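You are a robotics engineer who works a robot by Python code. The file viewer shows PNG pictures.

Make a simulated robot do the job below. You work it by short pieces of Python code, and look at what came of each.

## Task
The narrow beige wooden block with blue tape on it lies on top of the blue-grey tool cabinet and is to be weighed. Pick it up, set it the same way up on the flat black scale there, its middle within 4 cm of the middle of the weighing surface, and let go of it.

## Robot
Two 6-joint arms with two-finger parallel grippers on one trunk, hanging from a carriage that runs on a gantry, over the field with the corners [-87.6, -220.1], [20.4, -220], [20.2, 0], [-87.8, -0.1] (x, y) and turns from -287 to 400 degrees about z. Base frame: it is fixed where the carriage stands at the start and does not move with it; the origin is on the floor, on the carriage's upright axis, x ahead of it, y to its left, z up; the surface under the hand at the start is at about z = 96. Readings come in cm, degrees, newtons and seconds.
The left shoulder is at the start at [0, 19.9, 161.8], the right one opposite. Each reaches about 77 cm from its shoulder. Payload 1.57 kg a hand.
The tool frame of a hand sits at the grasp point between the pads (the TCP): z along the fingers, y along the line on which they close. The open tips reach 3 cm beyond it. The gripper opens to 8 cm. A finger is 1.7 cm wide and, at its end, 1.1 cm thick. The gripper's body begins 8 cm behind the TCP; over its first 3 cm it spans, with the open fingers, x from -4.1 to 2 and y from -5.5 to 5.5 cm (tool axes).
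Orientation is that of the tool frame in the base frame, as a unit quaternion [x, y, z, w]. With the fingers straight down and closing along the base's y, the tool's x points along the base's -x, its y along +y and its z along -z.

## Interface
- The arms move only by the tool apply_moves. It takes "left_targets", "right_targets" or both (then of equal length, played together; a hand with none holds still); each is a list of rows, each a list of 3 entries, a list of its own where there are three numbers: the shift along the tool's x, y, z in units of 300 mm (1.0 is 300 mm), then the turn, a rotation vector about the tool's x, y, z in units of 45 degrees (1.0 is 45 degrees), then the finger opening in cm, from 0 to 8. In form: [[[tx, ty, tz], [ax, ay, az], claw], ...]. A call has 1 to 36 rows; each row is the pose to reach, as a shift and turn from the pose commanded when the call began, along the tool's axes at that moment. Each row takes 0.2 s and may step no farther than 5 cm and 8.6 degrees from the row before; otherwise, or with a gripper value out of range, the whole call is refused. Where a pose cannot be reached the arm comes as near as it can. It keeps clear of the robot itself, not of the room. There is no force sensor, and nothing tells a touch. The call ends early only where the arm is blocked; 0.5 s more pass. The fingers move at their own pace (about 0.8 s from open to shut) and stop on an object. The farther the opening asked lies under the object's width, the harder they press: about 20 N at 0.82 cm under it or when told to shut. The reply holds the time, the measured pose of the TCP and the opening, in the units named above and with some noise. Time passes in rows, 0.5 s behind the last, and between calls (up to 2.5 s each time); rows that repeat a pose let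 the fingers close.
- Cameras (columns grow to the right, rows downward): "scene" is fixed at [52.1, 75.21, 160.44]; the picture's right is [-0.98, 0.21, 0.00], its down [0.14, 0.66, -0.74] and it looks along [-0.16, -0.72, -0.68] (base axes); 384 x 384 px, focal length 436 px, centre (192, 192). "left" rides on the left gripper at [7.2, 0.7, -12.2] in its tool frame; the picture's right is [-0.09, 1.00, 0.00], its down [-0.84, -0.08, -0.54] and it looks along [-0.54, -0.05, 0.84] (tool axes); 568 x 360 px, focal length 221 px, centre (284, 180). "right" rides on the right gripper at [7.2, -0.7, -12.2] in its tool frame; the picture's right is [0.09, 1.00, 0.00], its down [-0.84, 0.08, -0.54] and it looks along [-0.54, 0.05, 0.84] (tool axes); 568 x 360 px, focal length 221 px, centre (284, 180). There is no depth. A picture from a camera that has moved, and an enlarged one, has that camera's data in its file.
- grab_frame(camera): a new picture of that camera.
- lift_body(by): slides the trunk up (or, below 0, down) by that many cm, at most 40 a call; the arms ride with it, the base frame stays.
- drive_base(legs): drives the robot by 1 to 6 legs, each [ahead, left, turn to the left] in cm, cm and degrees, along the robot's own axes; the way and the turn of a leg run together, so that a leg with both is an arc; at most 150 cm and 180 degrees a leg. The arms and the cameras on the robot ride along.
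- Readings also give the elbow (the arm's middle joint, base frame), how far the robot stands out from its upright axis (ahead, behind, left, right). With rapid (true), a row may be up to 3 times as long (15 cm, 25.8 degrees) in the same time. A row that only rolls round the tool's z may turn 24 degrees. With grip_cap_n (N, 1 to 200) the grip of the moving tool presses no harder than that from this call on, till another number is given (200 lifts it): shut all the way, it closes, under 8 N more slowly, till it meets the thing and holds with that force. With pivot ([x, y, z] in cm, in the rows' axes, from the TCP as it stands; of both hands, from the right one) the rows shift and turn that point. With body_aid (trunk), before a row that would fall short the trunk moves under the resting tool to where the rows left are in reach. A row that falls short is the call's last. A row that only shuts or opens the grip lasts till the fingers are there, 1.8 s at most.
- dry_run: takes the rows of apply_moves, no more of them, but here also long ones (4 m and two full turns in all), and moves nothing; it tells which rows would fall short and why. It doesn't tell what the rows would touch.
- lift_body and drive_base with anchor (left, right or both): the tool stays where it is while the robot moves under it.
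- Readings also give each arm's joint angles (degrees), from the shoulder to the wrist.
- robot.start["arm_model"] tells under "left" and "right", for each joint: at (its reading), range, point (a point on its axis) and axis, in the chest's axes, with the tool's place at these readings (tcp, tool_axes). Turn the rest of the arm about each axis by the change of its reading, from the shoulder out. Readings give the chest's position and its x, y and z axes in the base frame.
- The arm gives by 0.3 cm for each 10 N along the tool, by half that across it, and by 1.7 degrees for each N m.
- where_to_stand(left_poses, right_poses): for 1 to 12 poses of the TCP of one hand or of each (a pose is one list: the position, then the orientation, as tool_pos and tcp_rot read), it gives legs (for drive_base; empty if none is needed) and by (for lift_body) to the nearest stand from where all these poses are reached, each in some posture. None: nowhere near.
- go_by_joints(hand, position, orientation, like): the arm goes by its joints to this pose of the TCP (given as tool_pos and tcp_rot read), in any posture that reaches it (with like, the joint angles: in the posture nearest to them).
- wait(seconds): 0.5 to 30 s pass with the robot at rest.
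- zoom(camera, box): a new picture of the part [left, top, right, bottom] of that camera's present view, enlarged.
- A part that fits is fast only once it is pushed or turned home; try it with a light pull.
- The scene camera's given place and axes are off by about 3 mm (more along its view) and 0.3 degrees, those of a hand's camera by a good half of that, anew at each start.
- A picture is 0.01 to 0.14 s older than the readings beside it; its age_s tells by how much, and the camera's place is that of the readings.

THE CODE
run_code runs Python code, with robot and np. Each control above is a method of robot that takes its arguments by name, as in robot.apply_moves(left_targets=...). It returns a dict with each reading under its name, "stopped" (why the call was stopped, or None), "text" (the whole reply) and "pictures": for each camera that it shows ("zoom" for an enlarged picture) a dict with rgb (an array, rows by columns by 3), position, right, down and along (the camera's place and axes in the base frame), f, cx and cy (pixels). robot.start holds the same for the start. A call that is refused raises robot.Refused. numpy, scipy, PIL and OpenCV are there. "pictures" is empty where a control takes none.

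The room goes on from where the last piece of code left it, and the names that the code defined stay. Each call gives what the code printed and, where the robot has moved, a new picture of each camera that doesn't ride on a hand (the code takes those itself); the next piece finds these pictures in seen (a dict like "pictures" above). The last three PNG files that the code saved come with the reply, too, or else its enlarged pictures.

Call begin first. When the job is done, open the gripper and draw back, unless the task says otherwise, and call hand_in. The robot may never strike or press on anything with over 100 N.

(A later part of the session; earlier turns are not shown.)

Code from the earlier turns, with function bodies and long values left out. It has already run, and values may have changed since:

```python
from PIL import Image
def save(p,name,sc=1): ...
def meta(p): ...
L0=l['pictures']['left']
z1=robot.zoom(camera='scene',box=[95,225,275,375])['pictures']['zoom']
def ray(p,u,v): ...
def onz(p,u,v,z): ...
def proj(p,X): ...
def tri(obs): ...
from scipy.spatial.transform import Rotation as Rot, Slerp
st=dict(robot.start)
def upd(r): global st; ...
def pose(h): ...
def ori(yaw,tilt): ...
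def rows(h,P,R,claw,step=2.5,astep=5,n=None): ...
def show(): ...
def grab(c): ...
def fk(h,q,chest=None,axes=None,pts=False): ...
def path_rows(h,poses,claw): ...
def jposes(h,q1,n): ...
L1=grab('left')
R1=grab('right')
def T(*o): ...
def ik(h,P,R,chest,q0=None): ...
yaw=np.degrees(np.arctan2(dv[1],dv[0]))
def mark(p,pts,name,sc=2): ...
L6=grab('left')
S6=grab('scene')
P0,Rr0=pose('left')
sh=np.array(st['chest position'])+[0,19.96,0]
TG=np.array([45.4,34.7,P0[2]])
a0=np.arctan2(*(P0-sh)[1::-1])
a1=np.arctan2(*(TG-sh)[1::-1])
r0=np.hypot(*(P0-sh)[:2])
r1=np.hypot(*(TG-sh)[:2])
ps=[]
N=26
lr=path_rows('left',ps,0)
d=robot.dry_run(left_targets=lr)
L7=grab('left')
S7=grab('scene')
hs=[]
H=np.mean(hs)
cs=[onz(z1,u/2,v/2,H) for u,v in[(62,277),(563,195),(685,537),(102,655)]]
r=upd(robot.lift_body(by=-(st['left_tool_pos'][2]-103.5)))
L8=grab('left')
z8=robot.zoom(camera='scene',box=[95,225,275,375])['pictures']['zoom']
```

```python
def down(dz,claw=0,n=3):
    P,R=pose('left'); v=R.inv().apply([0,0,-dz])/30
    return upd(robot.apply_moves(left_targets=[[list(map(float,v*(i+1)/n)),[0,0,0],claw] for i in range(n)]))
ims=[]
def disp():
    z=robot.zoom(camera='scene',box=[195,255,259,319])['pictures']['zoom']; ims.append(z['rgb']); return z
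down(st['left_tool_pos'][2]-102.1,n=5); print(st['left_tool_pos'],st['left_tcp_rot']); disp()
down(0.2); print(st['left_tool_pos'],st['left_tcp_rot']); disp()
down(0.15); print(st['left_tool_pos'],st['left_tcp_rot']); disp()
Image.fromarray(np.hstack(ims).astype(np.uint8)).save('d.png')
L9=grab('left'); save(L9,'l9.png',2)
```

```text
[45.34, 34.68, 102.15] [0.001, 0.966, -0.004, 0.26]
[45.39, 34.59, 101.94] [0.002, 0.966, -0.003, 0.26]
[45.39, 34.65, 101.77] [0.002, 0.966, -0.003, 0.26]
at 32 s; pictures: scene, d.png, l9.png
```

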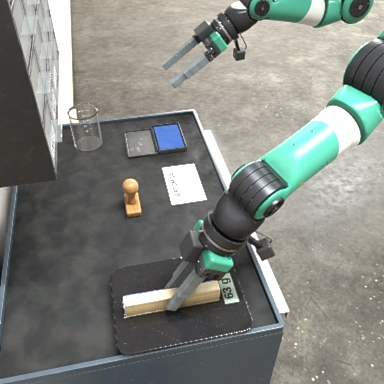

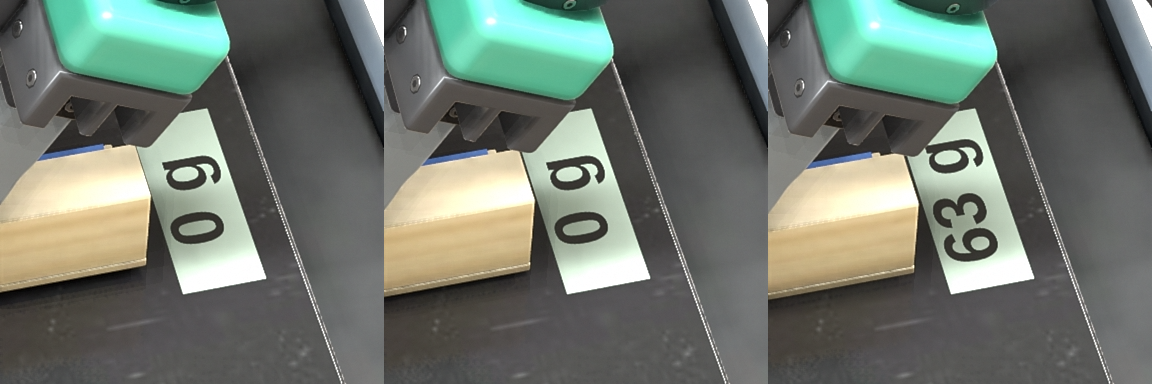

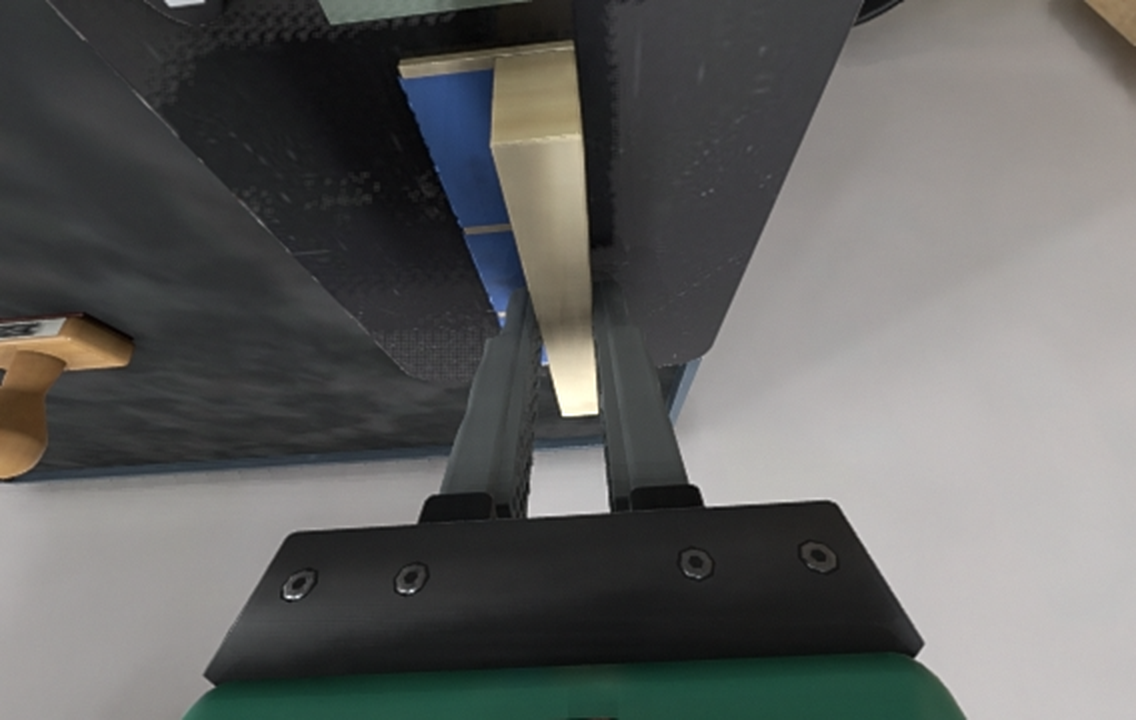

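```python
r=upd(robot.apply_moves(left_targets=[[[0,0,0],[0,0,0],c] for c in (1.9,2.3,2.8,3.4,4.0,4.5,4.5)])); print(st['left_opening'],r['stopped'])
ims=[]; disp()
L10=grab('left'); save(L10,'l10.png',2)
if st['left_opening']>4:
    r=upd(robot.lift_body(by=9.3)); show()
disp()
Image.fromarray(np.hstack(ims).astype(np.uint8)).save('d.png')
L11=grab('left'); save(L11,'l11.png',2)
```

```text
4.55 None
time 35.9
stopped None
left_tool_pos [45.39, 34.64, 110.05]
left_tcp_rot [0.002, 0.966, -0.003, 0.26]
left_opening 4.55
left_joint angles [21.6, 32.3, 0.0, 39.9, 15.6, -45.0, -30.2]
right_tool_pos [35.15, -17.66, 121.73]
right_tcp_rot [-0.023, 0.89, 0.013, 0.455]
right_joint angles [-3.8, -12.5, 0.0, 114.5, -0.8, -47.7, 1.1]
robot x, y, heading [-3.47, -0.06, -0.2]
chest position [-3.41, 0.03, 163.68]
at 36 s; pictures: scene, l10.png, d.png, l11.png
```

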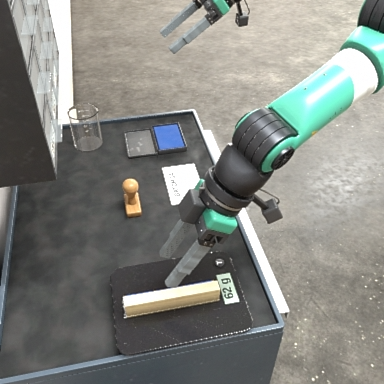

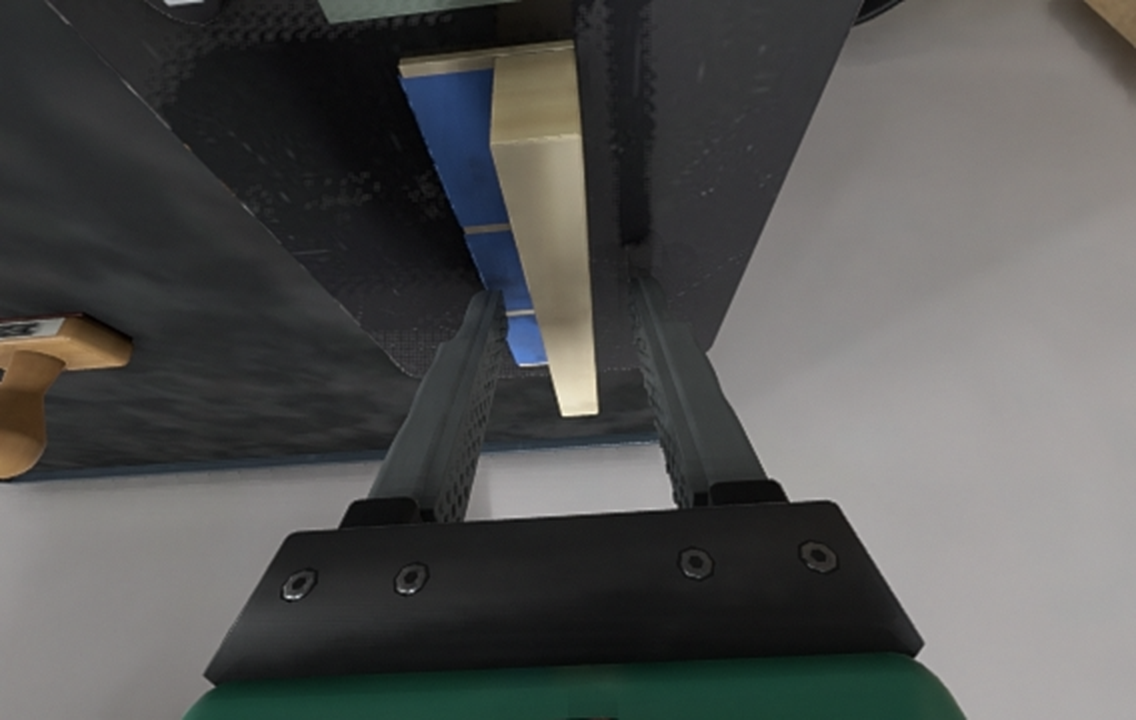

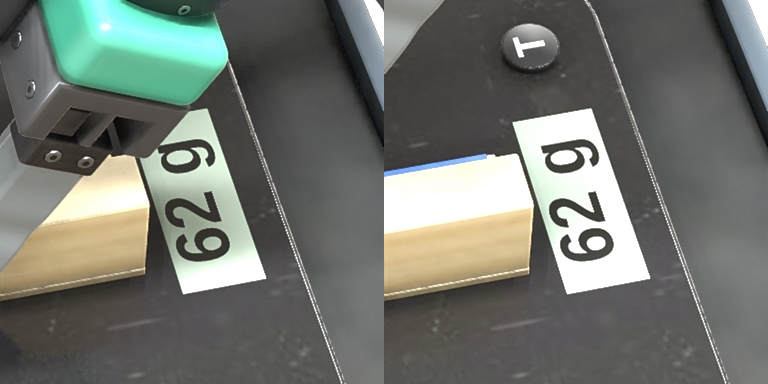

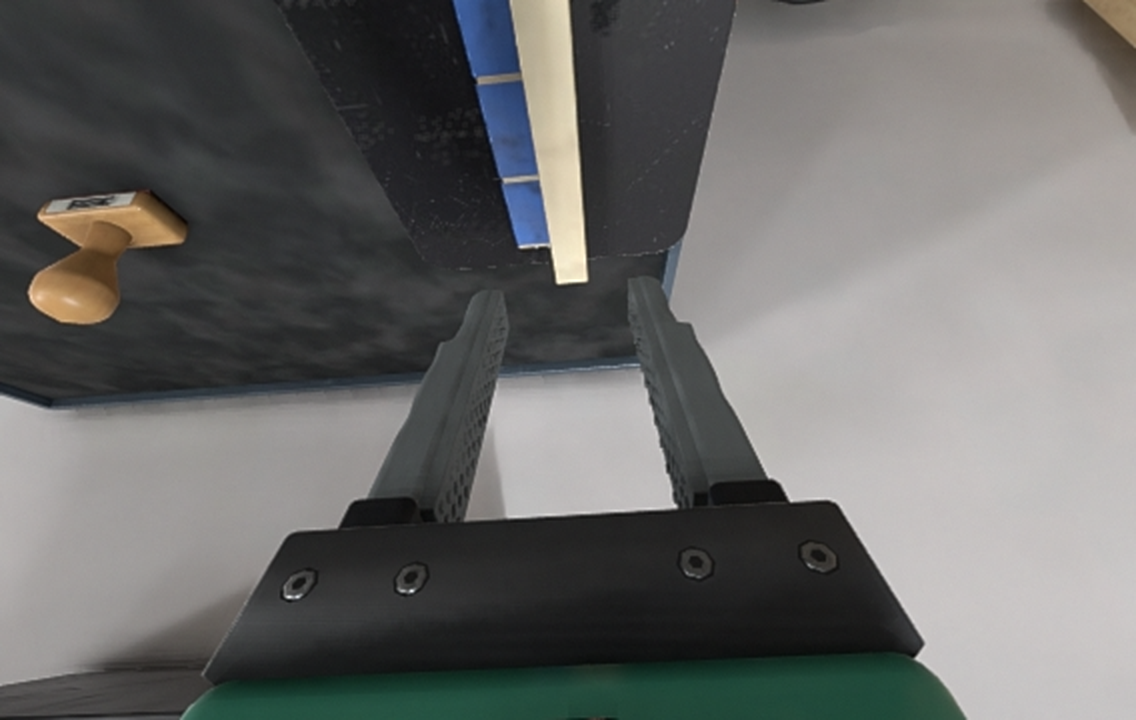

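```python
q=st['left_joint angles']
ps=jposes('left',[q[0],0,0,92,q[4]*0.7,-46,q[6]*0.7],14)
print([p.round(1) for p,_ in ps])
lr=path_rows('left',ps,8); d=robot.dry_run(left_targets=lr); print(d['text'])
if 'every row is in reach' in d['text'] and min(p[2] for p,_ in ps)>108:
    upd(robot.apply_moves(left_targets=lr))
upd(robot.wait(seconds=2)); show()
L12=grab('left'); save(L12,'l12.png',2)
z12=robot.zoom(camera='scene',box=[95,225,275,375])['pictures']['zoom']; save(z12,'z12.png',2)
S12=grab('scene'); save(S12,'s12.png',3)
```

```text
[array([ 45.1,  34.7, 110.1]), array([ 44.8,  34.7, 110.1]), array([ 44.4,  34.6, 110.3]), array([ 44. ,  34.5, 110.4]), array([ 43.6,  34.4, 110.7]), array([ 43.1,  34.3, 111. ]), array([ 42.5,  34.2, 111.3]), array([ 41.9,  34.1, 111.8]), array([ 41.3,  33.9, 112.2]), array([ 40.7,  33.8, 112.8]), array([ 40. ,  33.6, 113.4]), array([ 39.3,  33.4, 114. ]), array([ 38.6,  33.2, 114.8]), array([ 37.8,  33. , 115.5])]
every row is in reach
time 41.2
stopped None
left_tool_pos [37.76, 32.96, 115.56]
left_tcp_rot [-0.039, 0.917, 0.059, 0.393]
left_opening 8.0
left_joint angles [21.4, 0.0, 0.0, 92.1, 10.7, -46.1, -20.7]
right_tool_pos [35.14, -17.66, 121.77]
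right_tcp_rot [-0.023, 0.89, 0.013, 0.456]
right_joint angles [-3.8, -12.5, 0.0, 114.6, -0.8, -47.8, 1.1]
robot x, y, heading [-3.47, -0.06, -0.2]
chest position [-3.41, 0.03, 163.67]
at 41 s; pictures: scene, l12.png, z12.png, s12.png
```

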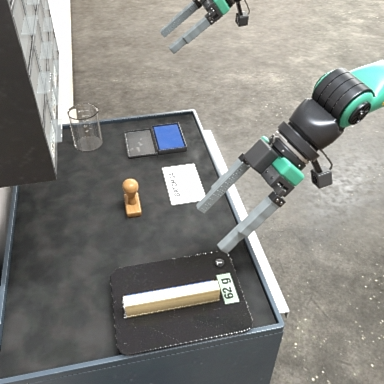

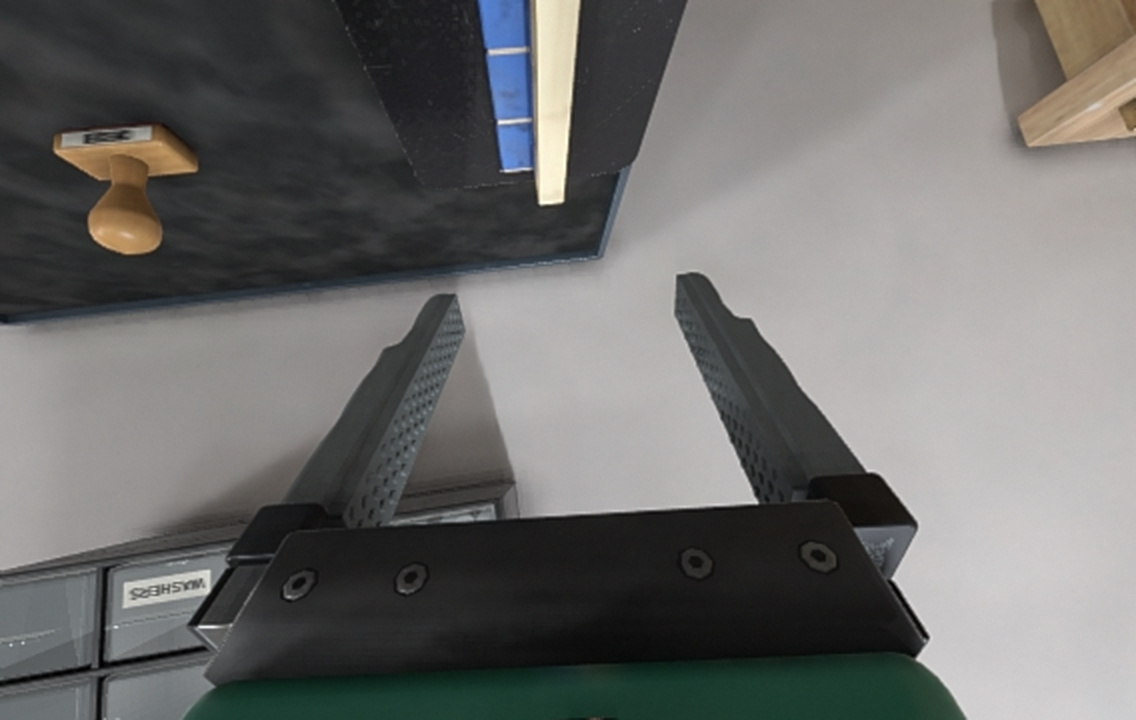

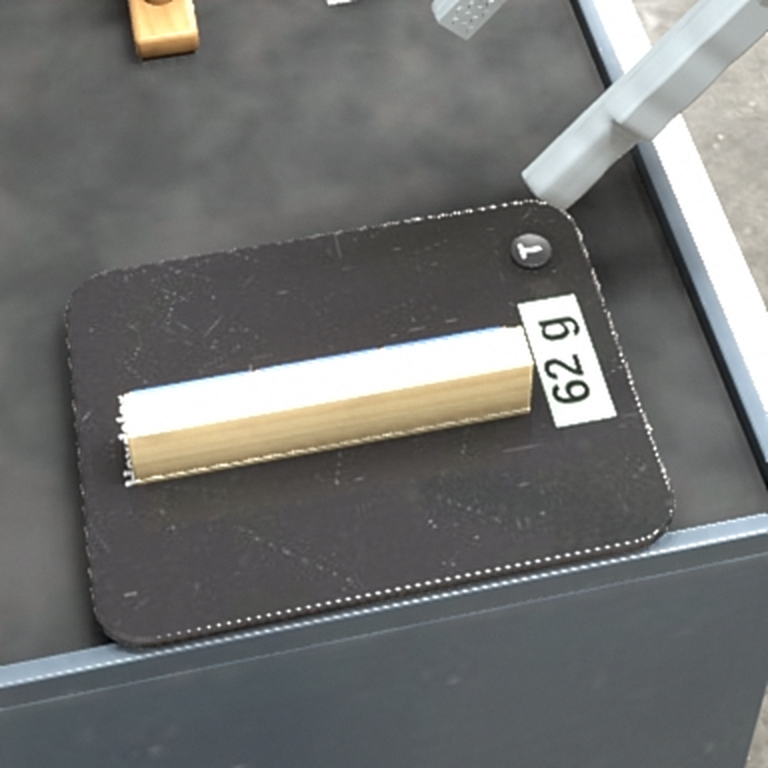

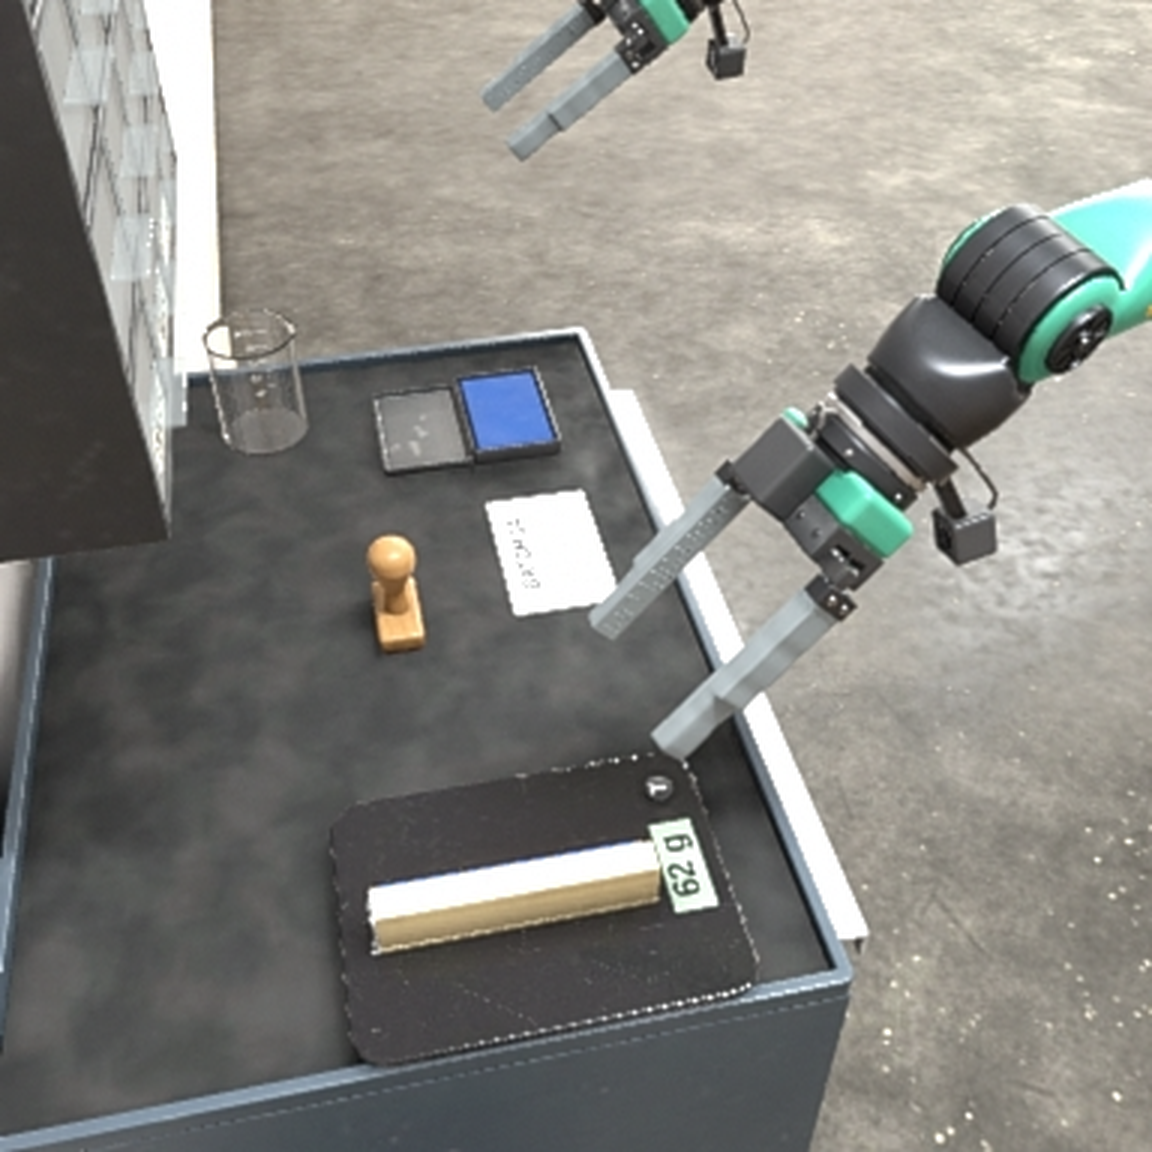

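```python
a=onz(z12,134/2,484/2,H); b=onz(z12,530/2,412/2,H); d=(a-b)/np.linalg.norm(a-b); n=np.array([-d[1],d[0],0])
mid=(a+b)/2-2.0*n; print(a,b,mid,np.mean(cs,0),np.linalg.norm((mid-np.mean(cs,0))[:2]))
```

```text
[54.27 35.56 97.7 ] [38.76 35.71 97.7 ] [46.5  33.64 97.7 ] [45.33 33.71 97.7 ] 1.168533075939078
at 41 s; pictures: none, as the robot has not moved
```

Request:
hand_in()

```text
Handed in.
```

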